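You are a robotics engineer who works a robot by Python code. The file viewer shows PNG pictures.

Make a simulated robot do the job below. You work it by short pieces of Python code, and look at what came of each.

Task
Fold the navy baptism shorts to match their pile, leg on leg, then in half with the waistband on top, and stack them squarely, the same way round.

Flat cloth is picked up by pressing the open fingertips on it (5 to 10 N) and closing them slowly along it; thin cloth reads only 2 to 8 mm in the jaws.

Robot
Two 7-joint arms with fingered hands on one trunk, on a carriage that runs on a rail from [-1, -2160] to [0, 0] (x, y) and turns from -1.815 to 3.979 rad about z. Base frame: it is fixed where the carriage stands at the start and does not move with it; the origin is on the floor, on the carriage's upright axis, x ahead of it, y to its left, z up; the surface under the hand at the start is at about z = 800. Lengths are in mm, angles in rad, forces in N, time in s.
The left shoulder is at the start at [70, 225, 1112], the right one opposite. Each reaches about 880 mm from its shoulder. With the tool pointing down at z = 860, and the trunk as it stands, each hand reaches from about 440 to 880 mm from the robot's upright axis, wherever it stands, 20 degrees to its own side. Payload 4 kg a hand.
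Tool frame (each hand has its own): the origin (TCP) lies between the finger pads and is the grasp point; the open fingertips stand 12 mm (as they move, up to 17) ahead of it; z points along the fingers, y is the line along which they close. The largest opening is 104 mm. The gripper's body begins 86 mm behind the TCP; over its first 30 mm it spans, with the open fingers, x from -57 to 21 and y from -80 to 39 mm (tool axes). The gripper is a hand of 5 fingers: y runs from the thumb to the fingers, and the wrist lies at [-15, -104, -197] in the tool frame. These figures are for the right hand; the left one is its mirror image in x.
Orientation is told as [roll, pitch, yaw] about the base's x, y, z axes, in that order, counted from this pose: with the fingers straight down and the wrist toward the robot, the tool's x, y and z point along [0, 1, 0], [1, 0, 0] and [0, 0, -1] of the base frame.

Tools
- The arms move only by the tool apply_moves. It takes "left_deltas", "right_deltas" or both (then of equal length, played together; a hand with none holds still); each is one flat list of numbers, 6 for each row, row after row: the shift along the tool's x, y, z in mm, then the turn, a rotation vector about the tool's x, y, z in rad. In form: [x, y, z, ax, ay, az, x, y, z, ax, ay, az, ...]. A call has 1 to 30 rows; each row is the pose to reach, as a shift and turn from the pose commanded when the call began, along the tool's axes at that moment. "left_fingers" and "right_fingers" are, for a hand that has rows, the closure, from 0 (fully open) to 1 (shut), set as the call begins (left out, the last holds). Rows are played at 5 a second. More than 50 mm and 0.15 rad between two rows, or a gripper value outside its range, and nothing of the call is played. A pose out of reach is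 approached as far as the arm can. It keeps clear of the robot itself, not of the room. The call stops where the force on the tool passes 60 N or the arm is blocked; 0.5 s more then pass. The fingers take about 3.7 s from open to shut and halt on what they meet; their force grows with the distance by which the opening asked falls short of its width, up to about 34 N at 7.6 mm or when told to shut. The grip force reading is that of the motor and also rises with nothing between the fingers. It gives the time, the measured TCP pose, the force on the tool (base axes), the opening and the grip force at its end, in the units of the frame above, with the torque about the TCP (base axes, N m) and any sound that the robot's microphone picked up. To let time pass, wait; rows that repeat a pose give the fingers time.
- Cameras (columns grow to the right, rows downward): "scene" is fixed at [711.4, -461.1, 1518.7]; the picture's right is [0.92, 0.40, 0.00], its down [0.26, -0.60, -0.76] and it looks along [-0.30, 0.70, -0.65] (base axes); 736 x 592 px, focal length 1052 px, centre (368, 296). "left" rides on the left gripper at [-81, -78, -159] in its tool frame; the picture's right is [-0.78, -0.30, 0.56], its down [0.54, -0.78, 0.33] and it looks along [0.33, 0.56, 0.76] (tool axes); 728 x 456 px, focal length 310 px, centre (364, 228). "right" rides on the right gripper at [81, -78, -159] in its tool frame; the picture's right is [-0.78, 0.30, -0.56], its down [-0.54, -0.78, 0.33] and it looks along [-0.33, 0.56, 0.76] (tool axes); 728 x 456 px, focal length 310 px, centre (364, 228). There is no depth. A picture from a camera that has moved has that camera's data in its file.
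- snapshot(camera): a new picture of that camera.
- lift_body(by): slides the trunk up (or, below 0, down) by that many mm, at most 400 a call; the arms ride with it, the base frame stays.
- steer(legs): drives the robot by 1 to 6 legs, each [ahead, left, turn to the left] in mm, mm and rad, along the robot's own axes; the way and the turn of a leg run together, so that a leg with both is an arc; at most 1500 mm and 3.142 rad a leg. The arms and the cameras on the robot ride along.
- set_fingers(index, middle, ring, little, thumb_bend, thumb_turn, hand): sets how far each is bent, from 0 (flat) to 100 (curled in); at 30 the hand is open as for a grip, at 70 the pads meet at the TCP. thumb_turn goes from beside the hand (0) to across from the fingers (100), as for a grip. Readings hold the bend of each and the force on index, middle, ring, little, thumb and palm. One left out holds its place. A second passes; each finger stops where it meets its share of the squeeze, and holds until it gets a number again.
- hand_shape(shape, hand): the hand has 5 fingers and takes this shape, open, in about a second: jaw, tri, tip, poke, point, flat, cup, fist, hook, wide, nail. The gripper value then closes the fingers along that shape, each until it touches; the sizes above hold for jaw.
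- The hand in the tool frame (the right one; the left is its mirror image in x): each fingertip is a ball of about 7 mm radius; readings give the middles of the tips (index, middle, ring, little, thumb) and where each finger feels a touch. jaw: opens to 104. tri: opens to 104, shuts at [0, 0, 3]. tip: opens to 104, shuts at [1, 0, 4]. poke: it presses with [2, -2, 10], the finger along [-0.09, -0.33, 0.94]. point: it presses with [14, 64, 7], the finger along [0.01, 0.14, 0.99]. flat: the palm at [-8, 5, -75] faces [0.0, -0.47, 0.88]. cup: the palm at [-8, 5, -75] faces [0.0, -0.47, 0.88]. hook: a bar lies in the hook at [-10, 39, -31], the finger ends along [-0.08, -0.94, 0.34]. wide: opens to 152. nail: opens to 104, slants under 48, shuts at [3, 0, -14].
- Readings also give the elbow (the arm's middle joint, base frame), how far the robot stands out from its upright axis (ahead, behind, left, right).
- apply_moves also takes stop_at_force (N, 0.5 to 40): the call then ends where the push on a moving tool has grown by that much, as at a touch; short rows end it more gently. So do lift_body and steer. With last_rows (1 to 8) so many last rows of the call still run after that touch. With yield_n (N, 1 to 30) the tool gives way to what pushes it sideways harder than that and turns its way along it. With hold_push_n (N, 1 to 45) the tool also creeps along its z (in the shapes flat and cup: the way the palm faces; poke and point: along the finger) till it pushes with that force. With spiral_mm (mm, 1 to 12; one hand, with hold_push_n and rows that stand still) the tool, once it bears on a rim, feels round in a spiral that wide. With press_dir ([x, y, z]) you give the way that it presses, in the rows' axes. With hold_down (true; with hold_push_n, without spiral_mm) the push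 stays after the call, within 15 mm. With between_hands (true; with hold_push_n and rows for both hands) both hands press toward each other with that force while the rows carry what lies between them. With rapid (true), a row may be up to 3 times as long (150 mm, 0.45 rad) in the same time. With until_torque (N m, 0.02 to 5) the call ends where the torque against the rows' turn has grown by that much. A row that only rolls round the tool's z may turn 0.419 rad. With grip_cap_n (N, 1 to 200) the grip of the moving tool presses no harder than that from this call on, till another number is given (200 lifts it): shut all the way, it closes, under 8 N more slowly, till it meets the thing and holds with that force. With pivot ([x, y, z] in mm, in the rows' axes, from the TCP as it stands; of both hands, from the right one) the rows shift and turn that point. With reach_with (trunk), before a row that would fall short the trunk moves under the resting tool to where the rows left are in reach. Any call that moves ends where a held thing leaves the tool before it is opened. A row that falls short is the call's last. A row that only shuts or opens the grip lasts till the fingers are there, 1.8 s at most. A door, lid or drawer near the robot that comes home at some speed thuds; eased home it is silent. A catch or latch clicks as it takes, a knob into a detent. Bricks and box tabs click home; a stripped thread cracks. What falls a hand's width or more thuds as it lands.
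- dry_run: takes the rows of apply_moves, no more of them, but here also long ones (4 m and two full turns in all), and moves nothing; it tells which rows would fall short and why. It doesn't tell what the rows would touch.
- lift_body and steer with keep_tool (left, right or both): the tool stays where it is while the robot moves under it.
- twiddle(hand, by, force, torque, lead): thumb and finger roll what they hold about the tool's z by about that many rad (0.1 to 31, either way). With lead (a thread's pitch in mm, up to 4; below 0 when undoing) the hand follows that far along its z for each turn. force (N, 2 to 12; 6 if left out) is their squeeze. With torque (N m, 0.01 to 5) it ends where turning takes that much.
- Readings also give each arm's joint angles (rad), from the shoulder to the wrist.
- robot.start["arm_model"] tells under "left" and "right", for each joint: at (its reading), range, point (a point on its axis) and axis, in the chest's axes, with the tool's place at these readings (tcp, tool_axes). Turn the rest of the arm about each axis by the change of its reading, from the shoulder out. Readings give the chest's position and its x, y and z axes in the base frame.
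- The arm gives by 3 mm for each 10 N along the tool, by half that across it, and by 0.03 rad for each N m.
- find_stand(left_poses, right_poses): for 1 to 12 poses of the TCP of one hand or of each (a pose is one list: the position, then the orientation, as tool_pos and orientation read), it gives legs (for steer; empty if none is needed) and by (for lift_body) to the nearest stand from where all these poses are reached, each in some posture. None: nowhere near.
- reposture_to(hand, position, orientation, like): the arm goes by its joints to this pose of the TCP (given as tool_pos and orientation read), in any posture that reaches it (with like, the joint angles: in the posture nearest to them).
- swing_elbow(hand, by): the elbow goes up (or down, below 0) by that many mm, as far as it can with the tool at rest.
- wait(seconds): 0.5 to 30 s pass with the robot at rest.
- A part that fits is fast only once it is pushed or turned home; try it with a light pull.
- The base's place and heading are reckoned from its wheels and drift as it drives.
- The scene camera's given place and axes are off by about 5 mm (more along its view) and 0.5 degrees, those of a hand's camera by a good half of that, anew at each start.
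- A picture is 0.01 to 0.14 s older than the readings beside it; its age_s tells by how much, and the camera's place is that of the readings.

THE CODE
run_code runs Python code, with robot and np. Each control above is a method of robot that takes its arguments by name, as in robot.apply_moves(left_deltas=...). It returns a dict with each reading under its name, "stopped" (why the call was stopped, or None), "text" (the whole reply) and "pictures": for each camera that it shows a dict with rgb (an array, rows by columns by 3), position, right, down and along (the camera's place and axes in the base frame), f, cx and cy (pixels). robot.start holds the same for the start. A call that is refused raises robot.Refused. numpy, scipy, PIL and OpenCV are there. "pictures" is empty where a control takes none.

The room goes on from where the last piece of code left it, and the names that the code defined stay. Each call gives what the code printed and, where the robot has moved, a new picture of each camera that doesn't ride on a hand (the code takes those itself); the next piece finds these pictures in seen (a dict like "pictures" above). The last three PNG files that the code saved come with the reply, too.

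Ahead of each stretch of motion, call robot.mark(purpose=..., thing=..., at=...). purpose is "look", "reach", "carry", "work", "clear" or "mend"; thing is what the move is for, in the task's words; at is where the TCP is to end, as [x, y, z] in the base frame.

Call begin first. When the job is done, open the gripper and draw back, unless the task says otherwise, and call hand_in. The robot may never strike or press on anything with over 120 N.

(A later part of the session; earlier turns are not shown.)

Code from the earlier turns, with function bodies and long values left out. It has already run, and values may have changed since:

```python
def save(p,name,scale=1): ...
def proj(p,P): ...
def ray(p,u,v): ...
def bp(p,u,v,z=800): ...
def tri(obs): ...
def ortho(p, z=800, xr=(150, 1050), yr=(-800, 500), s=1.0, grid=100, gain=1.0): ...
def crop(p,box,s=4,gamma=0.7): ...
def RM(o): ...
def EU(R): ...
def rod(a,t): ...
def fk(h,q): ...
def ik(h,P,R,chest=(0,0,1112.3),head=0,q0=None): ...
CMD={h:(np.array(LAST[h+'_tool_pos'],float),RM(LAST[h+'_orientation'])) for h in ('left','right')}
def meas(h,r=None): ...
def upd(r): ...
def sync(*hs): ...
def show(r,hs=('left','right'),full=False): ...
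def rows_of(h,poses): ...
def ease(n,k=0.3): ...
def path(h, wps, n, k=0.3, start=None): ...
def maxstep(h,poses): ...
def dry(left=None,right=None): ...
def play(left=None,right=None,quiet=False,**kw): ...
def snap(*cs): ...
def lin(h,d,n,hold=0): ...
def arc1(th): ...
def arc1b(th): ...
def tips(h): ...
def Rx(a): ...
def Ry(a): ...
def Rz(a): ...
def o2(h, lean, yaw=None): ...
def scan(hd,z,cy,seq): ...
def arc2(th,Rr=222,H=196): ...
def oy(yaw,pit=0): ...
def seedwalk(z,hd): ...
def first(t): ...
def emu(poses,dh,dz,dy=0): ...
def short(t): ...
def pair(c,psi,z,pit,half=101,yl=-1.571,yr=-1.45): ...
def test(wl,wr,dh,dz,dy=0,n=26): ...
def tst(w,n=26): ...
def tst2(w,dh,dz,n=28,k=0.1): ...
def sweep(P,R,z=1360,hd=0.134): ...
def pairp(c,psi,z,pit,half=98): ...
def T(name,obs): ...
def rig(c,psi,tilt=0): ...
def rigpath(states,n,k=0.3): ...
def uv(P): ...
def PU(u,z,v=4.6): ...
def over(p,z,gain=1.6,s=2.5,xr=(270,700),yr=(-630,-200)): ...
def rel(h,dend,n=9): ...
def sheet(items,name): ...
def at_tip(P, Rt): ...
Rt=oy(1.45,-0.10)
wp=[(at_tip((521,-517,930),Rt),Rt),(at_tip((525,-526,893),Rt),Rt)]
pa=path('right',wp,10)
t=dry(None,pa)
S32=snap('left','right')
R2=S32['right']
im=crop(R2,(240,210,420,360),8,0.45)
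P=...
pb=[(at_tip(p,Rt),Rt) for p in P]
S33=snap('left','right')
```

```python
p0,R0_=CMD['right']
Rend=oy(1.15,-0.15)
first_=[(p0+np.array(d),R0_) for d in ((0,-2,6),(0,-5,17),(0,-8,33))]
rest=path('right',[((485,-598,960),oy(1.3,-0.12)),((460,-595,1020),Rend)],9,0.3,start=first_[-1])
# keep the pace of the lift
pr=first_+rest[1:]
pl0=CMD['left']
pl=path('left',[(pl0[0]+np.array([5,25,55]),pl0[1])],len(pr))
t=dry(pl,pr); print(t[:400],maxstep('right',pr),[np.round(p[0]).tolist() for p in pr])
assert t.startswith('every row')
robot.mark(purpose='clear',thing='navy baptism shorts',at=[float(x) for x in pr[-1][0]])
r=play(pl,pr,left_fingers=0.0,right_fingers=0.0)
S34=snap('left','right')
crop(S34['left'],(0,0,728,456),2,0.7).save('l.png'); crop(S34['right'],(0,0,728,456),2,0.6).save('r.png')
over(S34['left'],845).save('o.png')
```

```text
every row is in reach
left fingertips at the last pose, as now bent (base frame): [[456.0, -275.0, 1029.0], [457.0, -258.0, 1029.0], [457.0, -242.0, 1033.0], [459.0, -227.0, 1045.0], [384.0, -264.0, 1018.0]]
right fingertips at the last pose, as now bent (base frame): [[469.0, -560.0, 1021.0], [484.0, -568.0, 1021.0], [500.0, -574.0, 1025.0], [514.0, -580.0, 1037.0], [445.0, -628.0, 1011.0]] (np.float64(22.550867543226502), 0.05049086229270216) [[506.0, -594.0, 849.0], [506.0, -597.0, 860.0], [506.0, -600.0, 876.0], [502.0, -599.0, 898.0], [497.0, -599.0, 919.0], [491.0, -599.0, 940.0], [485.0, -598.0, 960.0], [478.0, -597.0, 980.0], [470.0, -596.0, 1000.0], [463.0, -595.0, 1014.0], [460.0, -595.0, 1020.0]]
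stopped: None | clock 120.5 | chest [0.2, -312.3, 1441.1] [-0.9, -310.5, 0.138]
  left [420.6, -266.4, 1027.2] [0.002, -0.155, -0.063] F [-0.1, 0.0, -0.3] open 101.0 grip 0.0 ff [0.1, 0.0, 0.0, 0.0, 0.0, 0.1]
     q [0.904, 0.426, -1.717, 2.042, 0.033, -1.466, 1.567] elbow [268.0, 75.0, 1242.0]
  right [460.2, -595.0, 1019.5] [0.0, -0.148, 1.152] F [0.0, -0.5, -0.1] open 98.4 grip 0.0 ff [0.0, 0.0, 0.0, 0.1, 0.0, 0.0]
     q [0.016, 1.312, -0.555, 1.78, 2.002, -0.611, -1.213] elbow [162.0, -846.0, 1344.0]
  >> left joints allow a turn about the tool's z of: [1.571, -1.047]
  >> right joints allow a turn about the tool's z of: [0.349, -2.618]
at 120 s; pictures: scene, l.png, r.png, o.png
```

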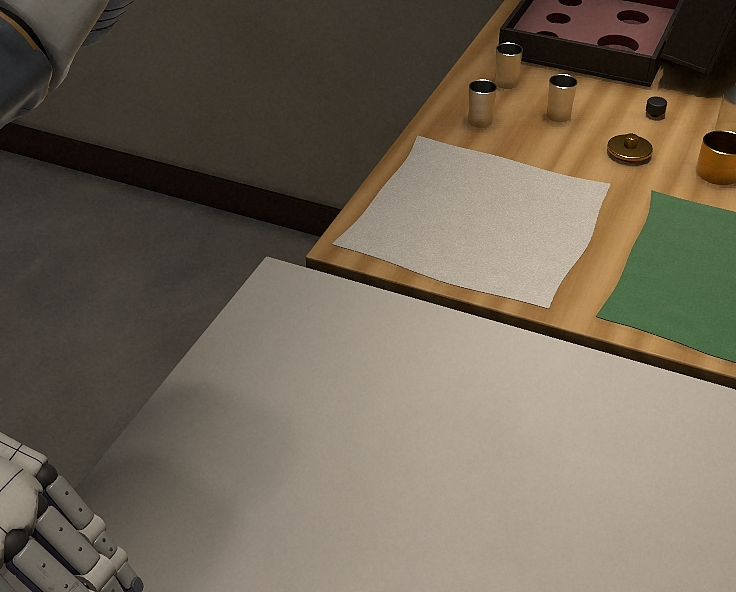

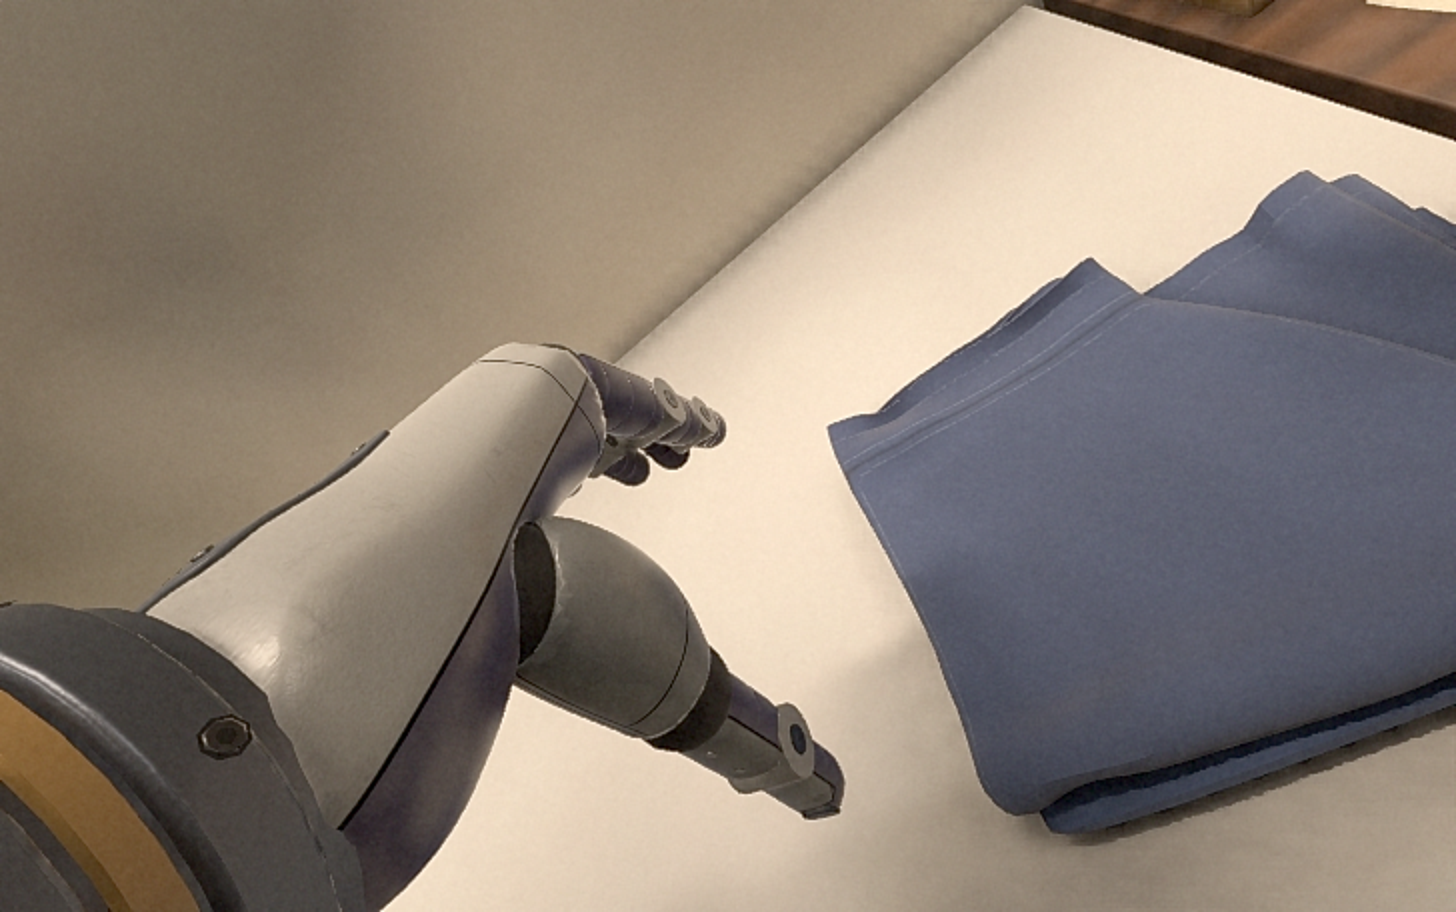

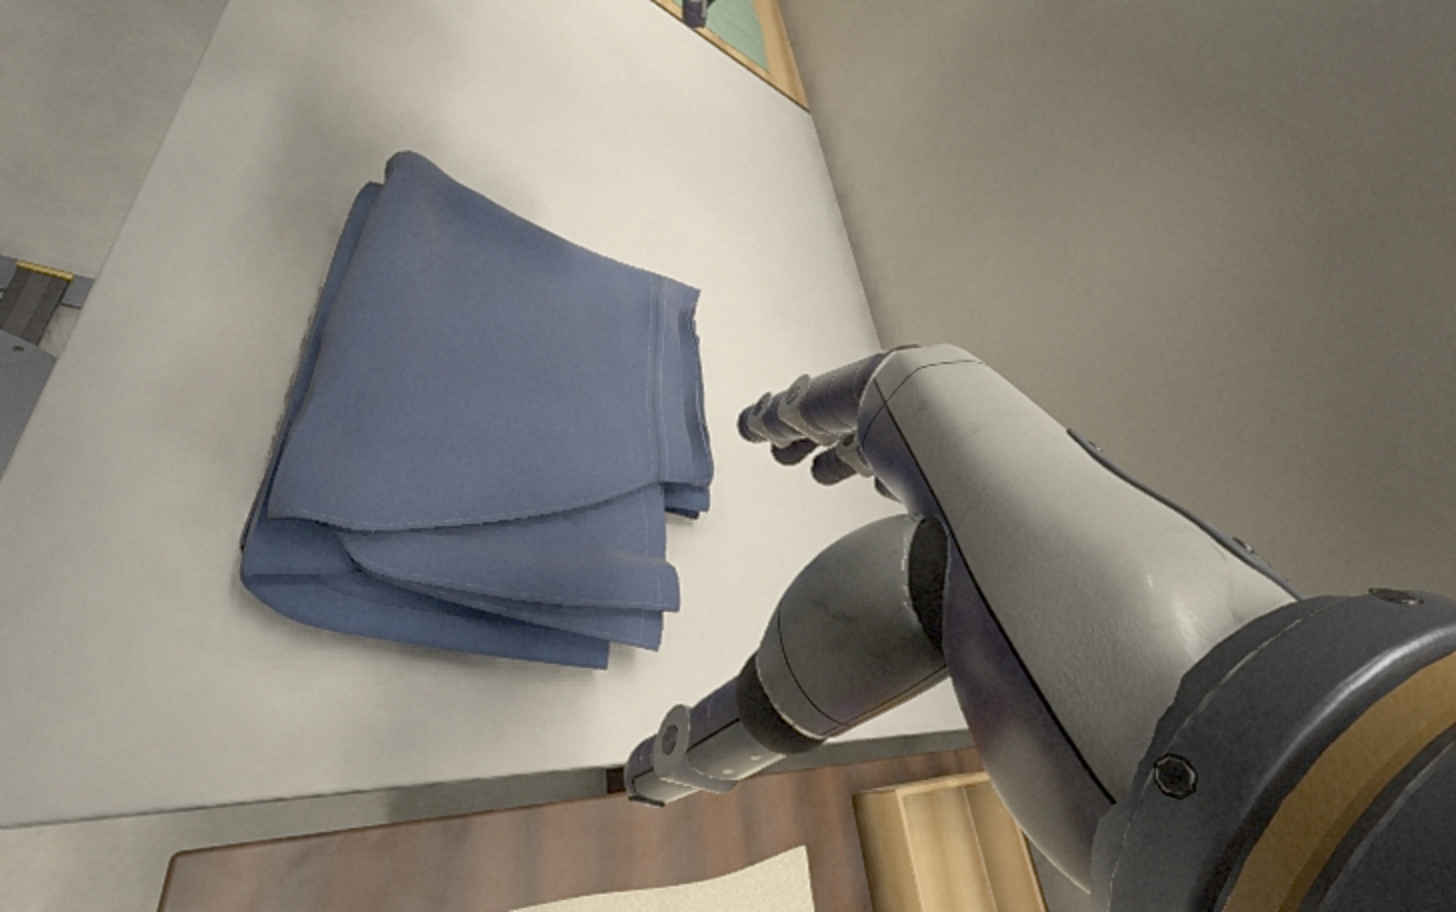

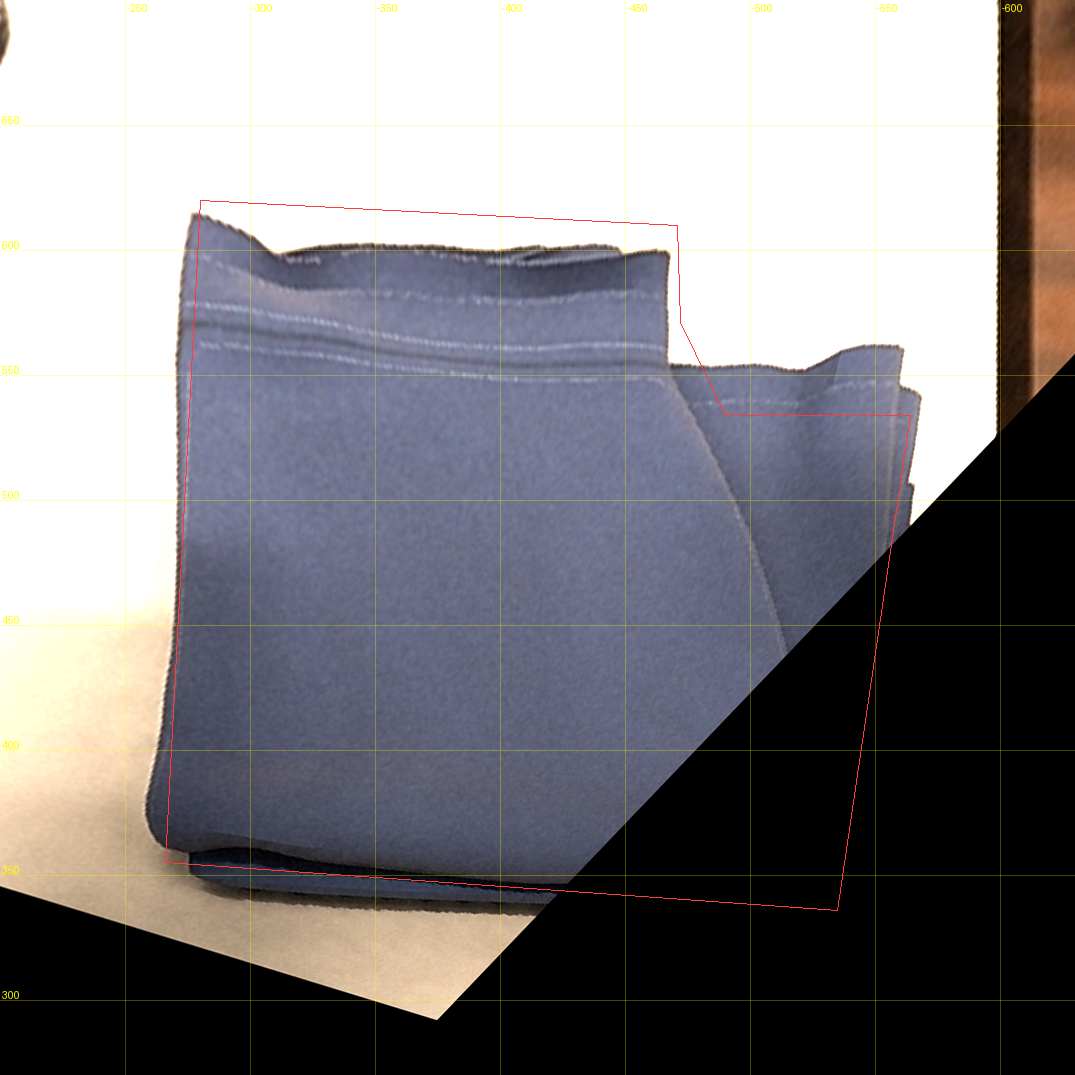

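```python
L,R=S34['left'],S34['right']
for nm,a,b in (('waist far-left',(828,426),(700,290)),('waist right',(1091,257),(709,483)),('top hem corner',(1308,170),(679,610)),('lower hem corner',(1356,174),(658,650)),('pile hem corner',(1422,207),(607,669))):
    X=T(nm,[(L,)+a,(R,)+b]); print('   ',uv(X))
print('fold right end',uv(bp(R,268/2,517/2,850)))
over(R,845,gain=2.0).save('o.png')
crop(R,(100,60,380,350),4,0.55).save('b.png')
```

```text
waist far-left [ 599.5 -280.8  861. ] [[np.float64(-0.0), np.float64(-0.0)], [np.float64(-0.1), np.float64(0.0)]]
    [244.3 138.4 861. ]
waist right [ 588.4 -463.6  855.9] [[np.float64(0.1), np.float64(0.2)], [np.float64(0.1), np.float64(-0.0)]]
    [246.9 -44.7 855.9]
top hem corner [ 553.7 -555.6  854.1] [[np.float64(-0.7), np.float64(-0.5)], [np.float64(-0.7), np.float64(0.2)]]
    [ 219.2 -139.1  854.1]
lower hem corner [ 548.5 -575.2  835.5] [[np.float64(-0.8), np.float64(-0.5)], [np.float64(-0.8), np.float64(0.2)]]
    [ 215.5 -159.   835.5]
pile hem corner [ 521.9 -583.   819.5] [[np.float64(-1.2), np.float64(-0.7)], [np.float64(-1.1), np.float64(0.2)]]
    [ 189.6 -168.8  819.5]
fold right end [   8.9 -123.7  850. ]
at 120 s; pictures: o.png, b.png
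```

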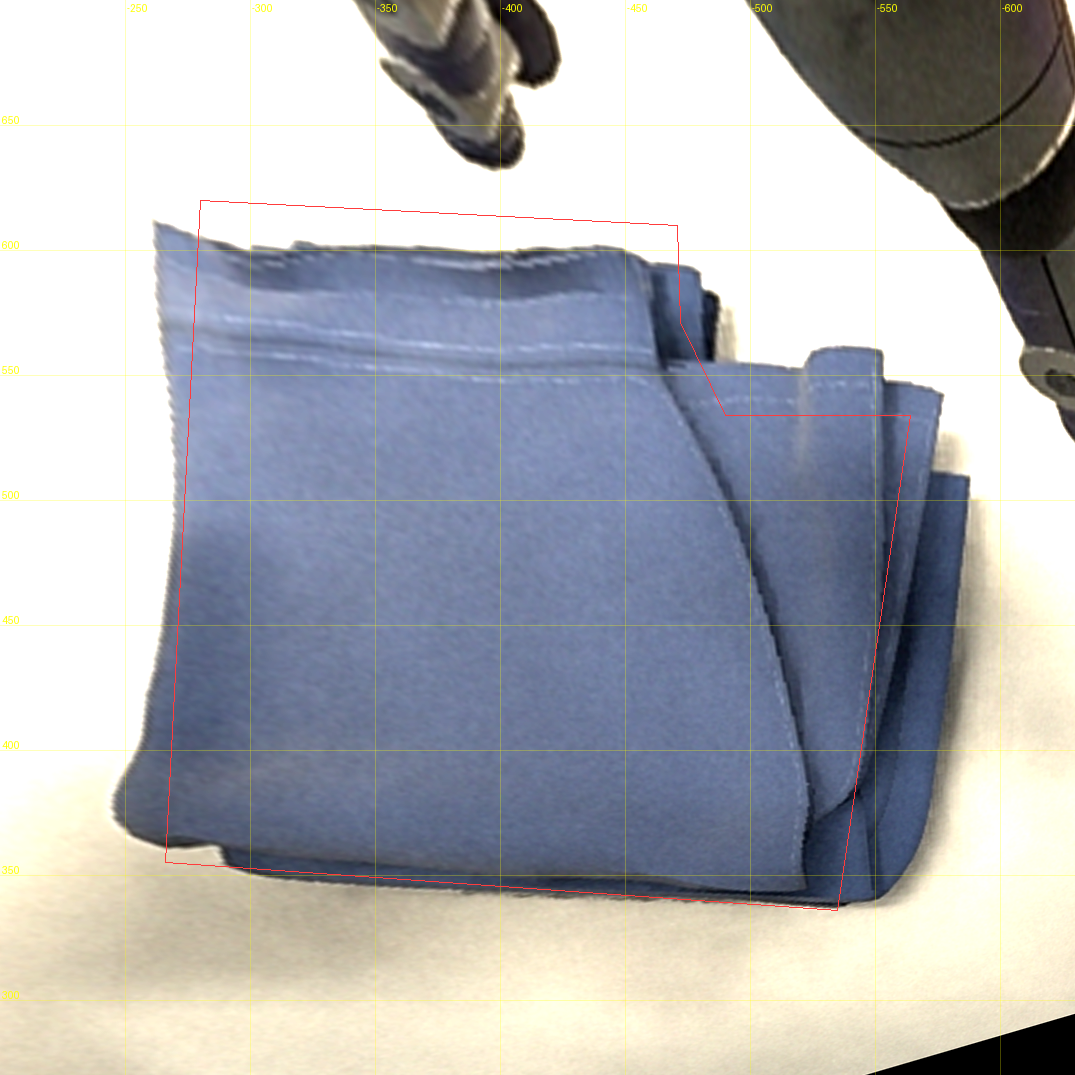

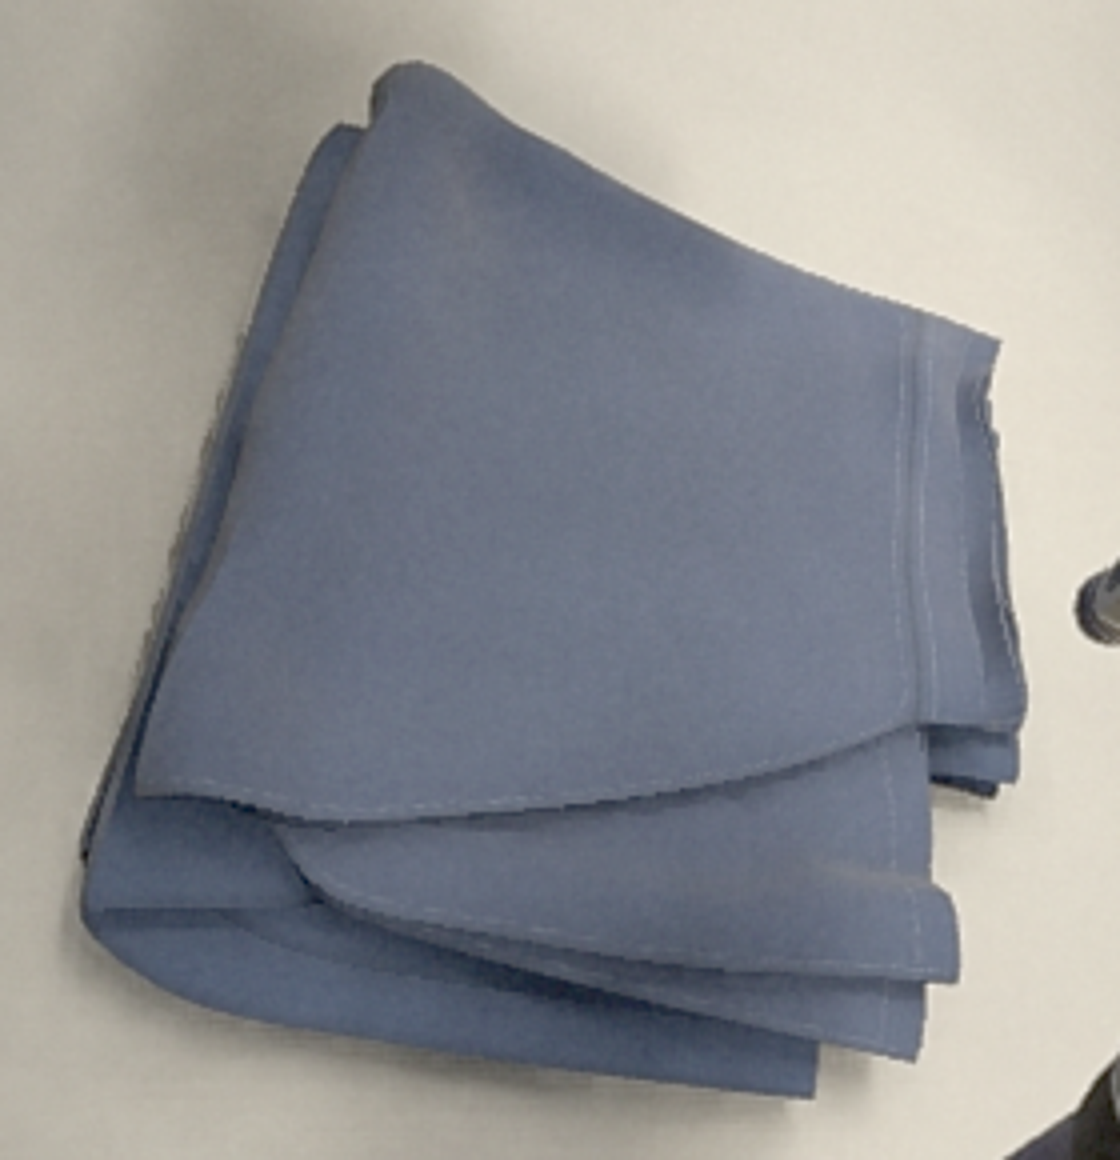

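Request:
hand_in()

```text
Handed in.
```

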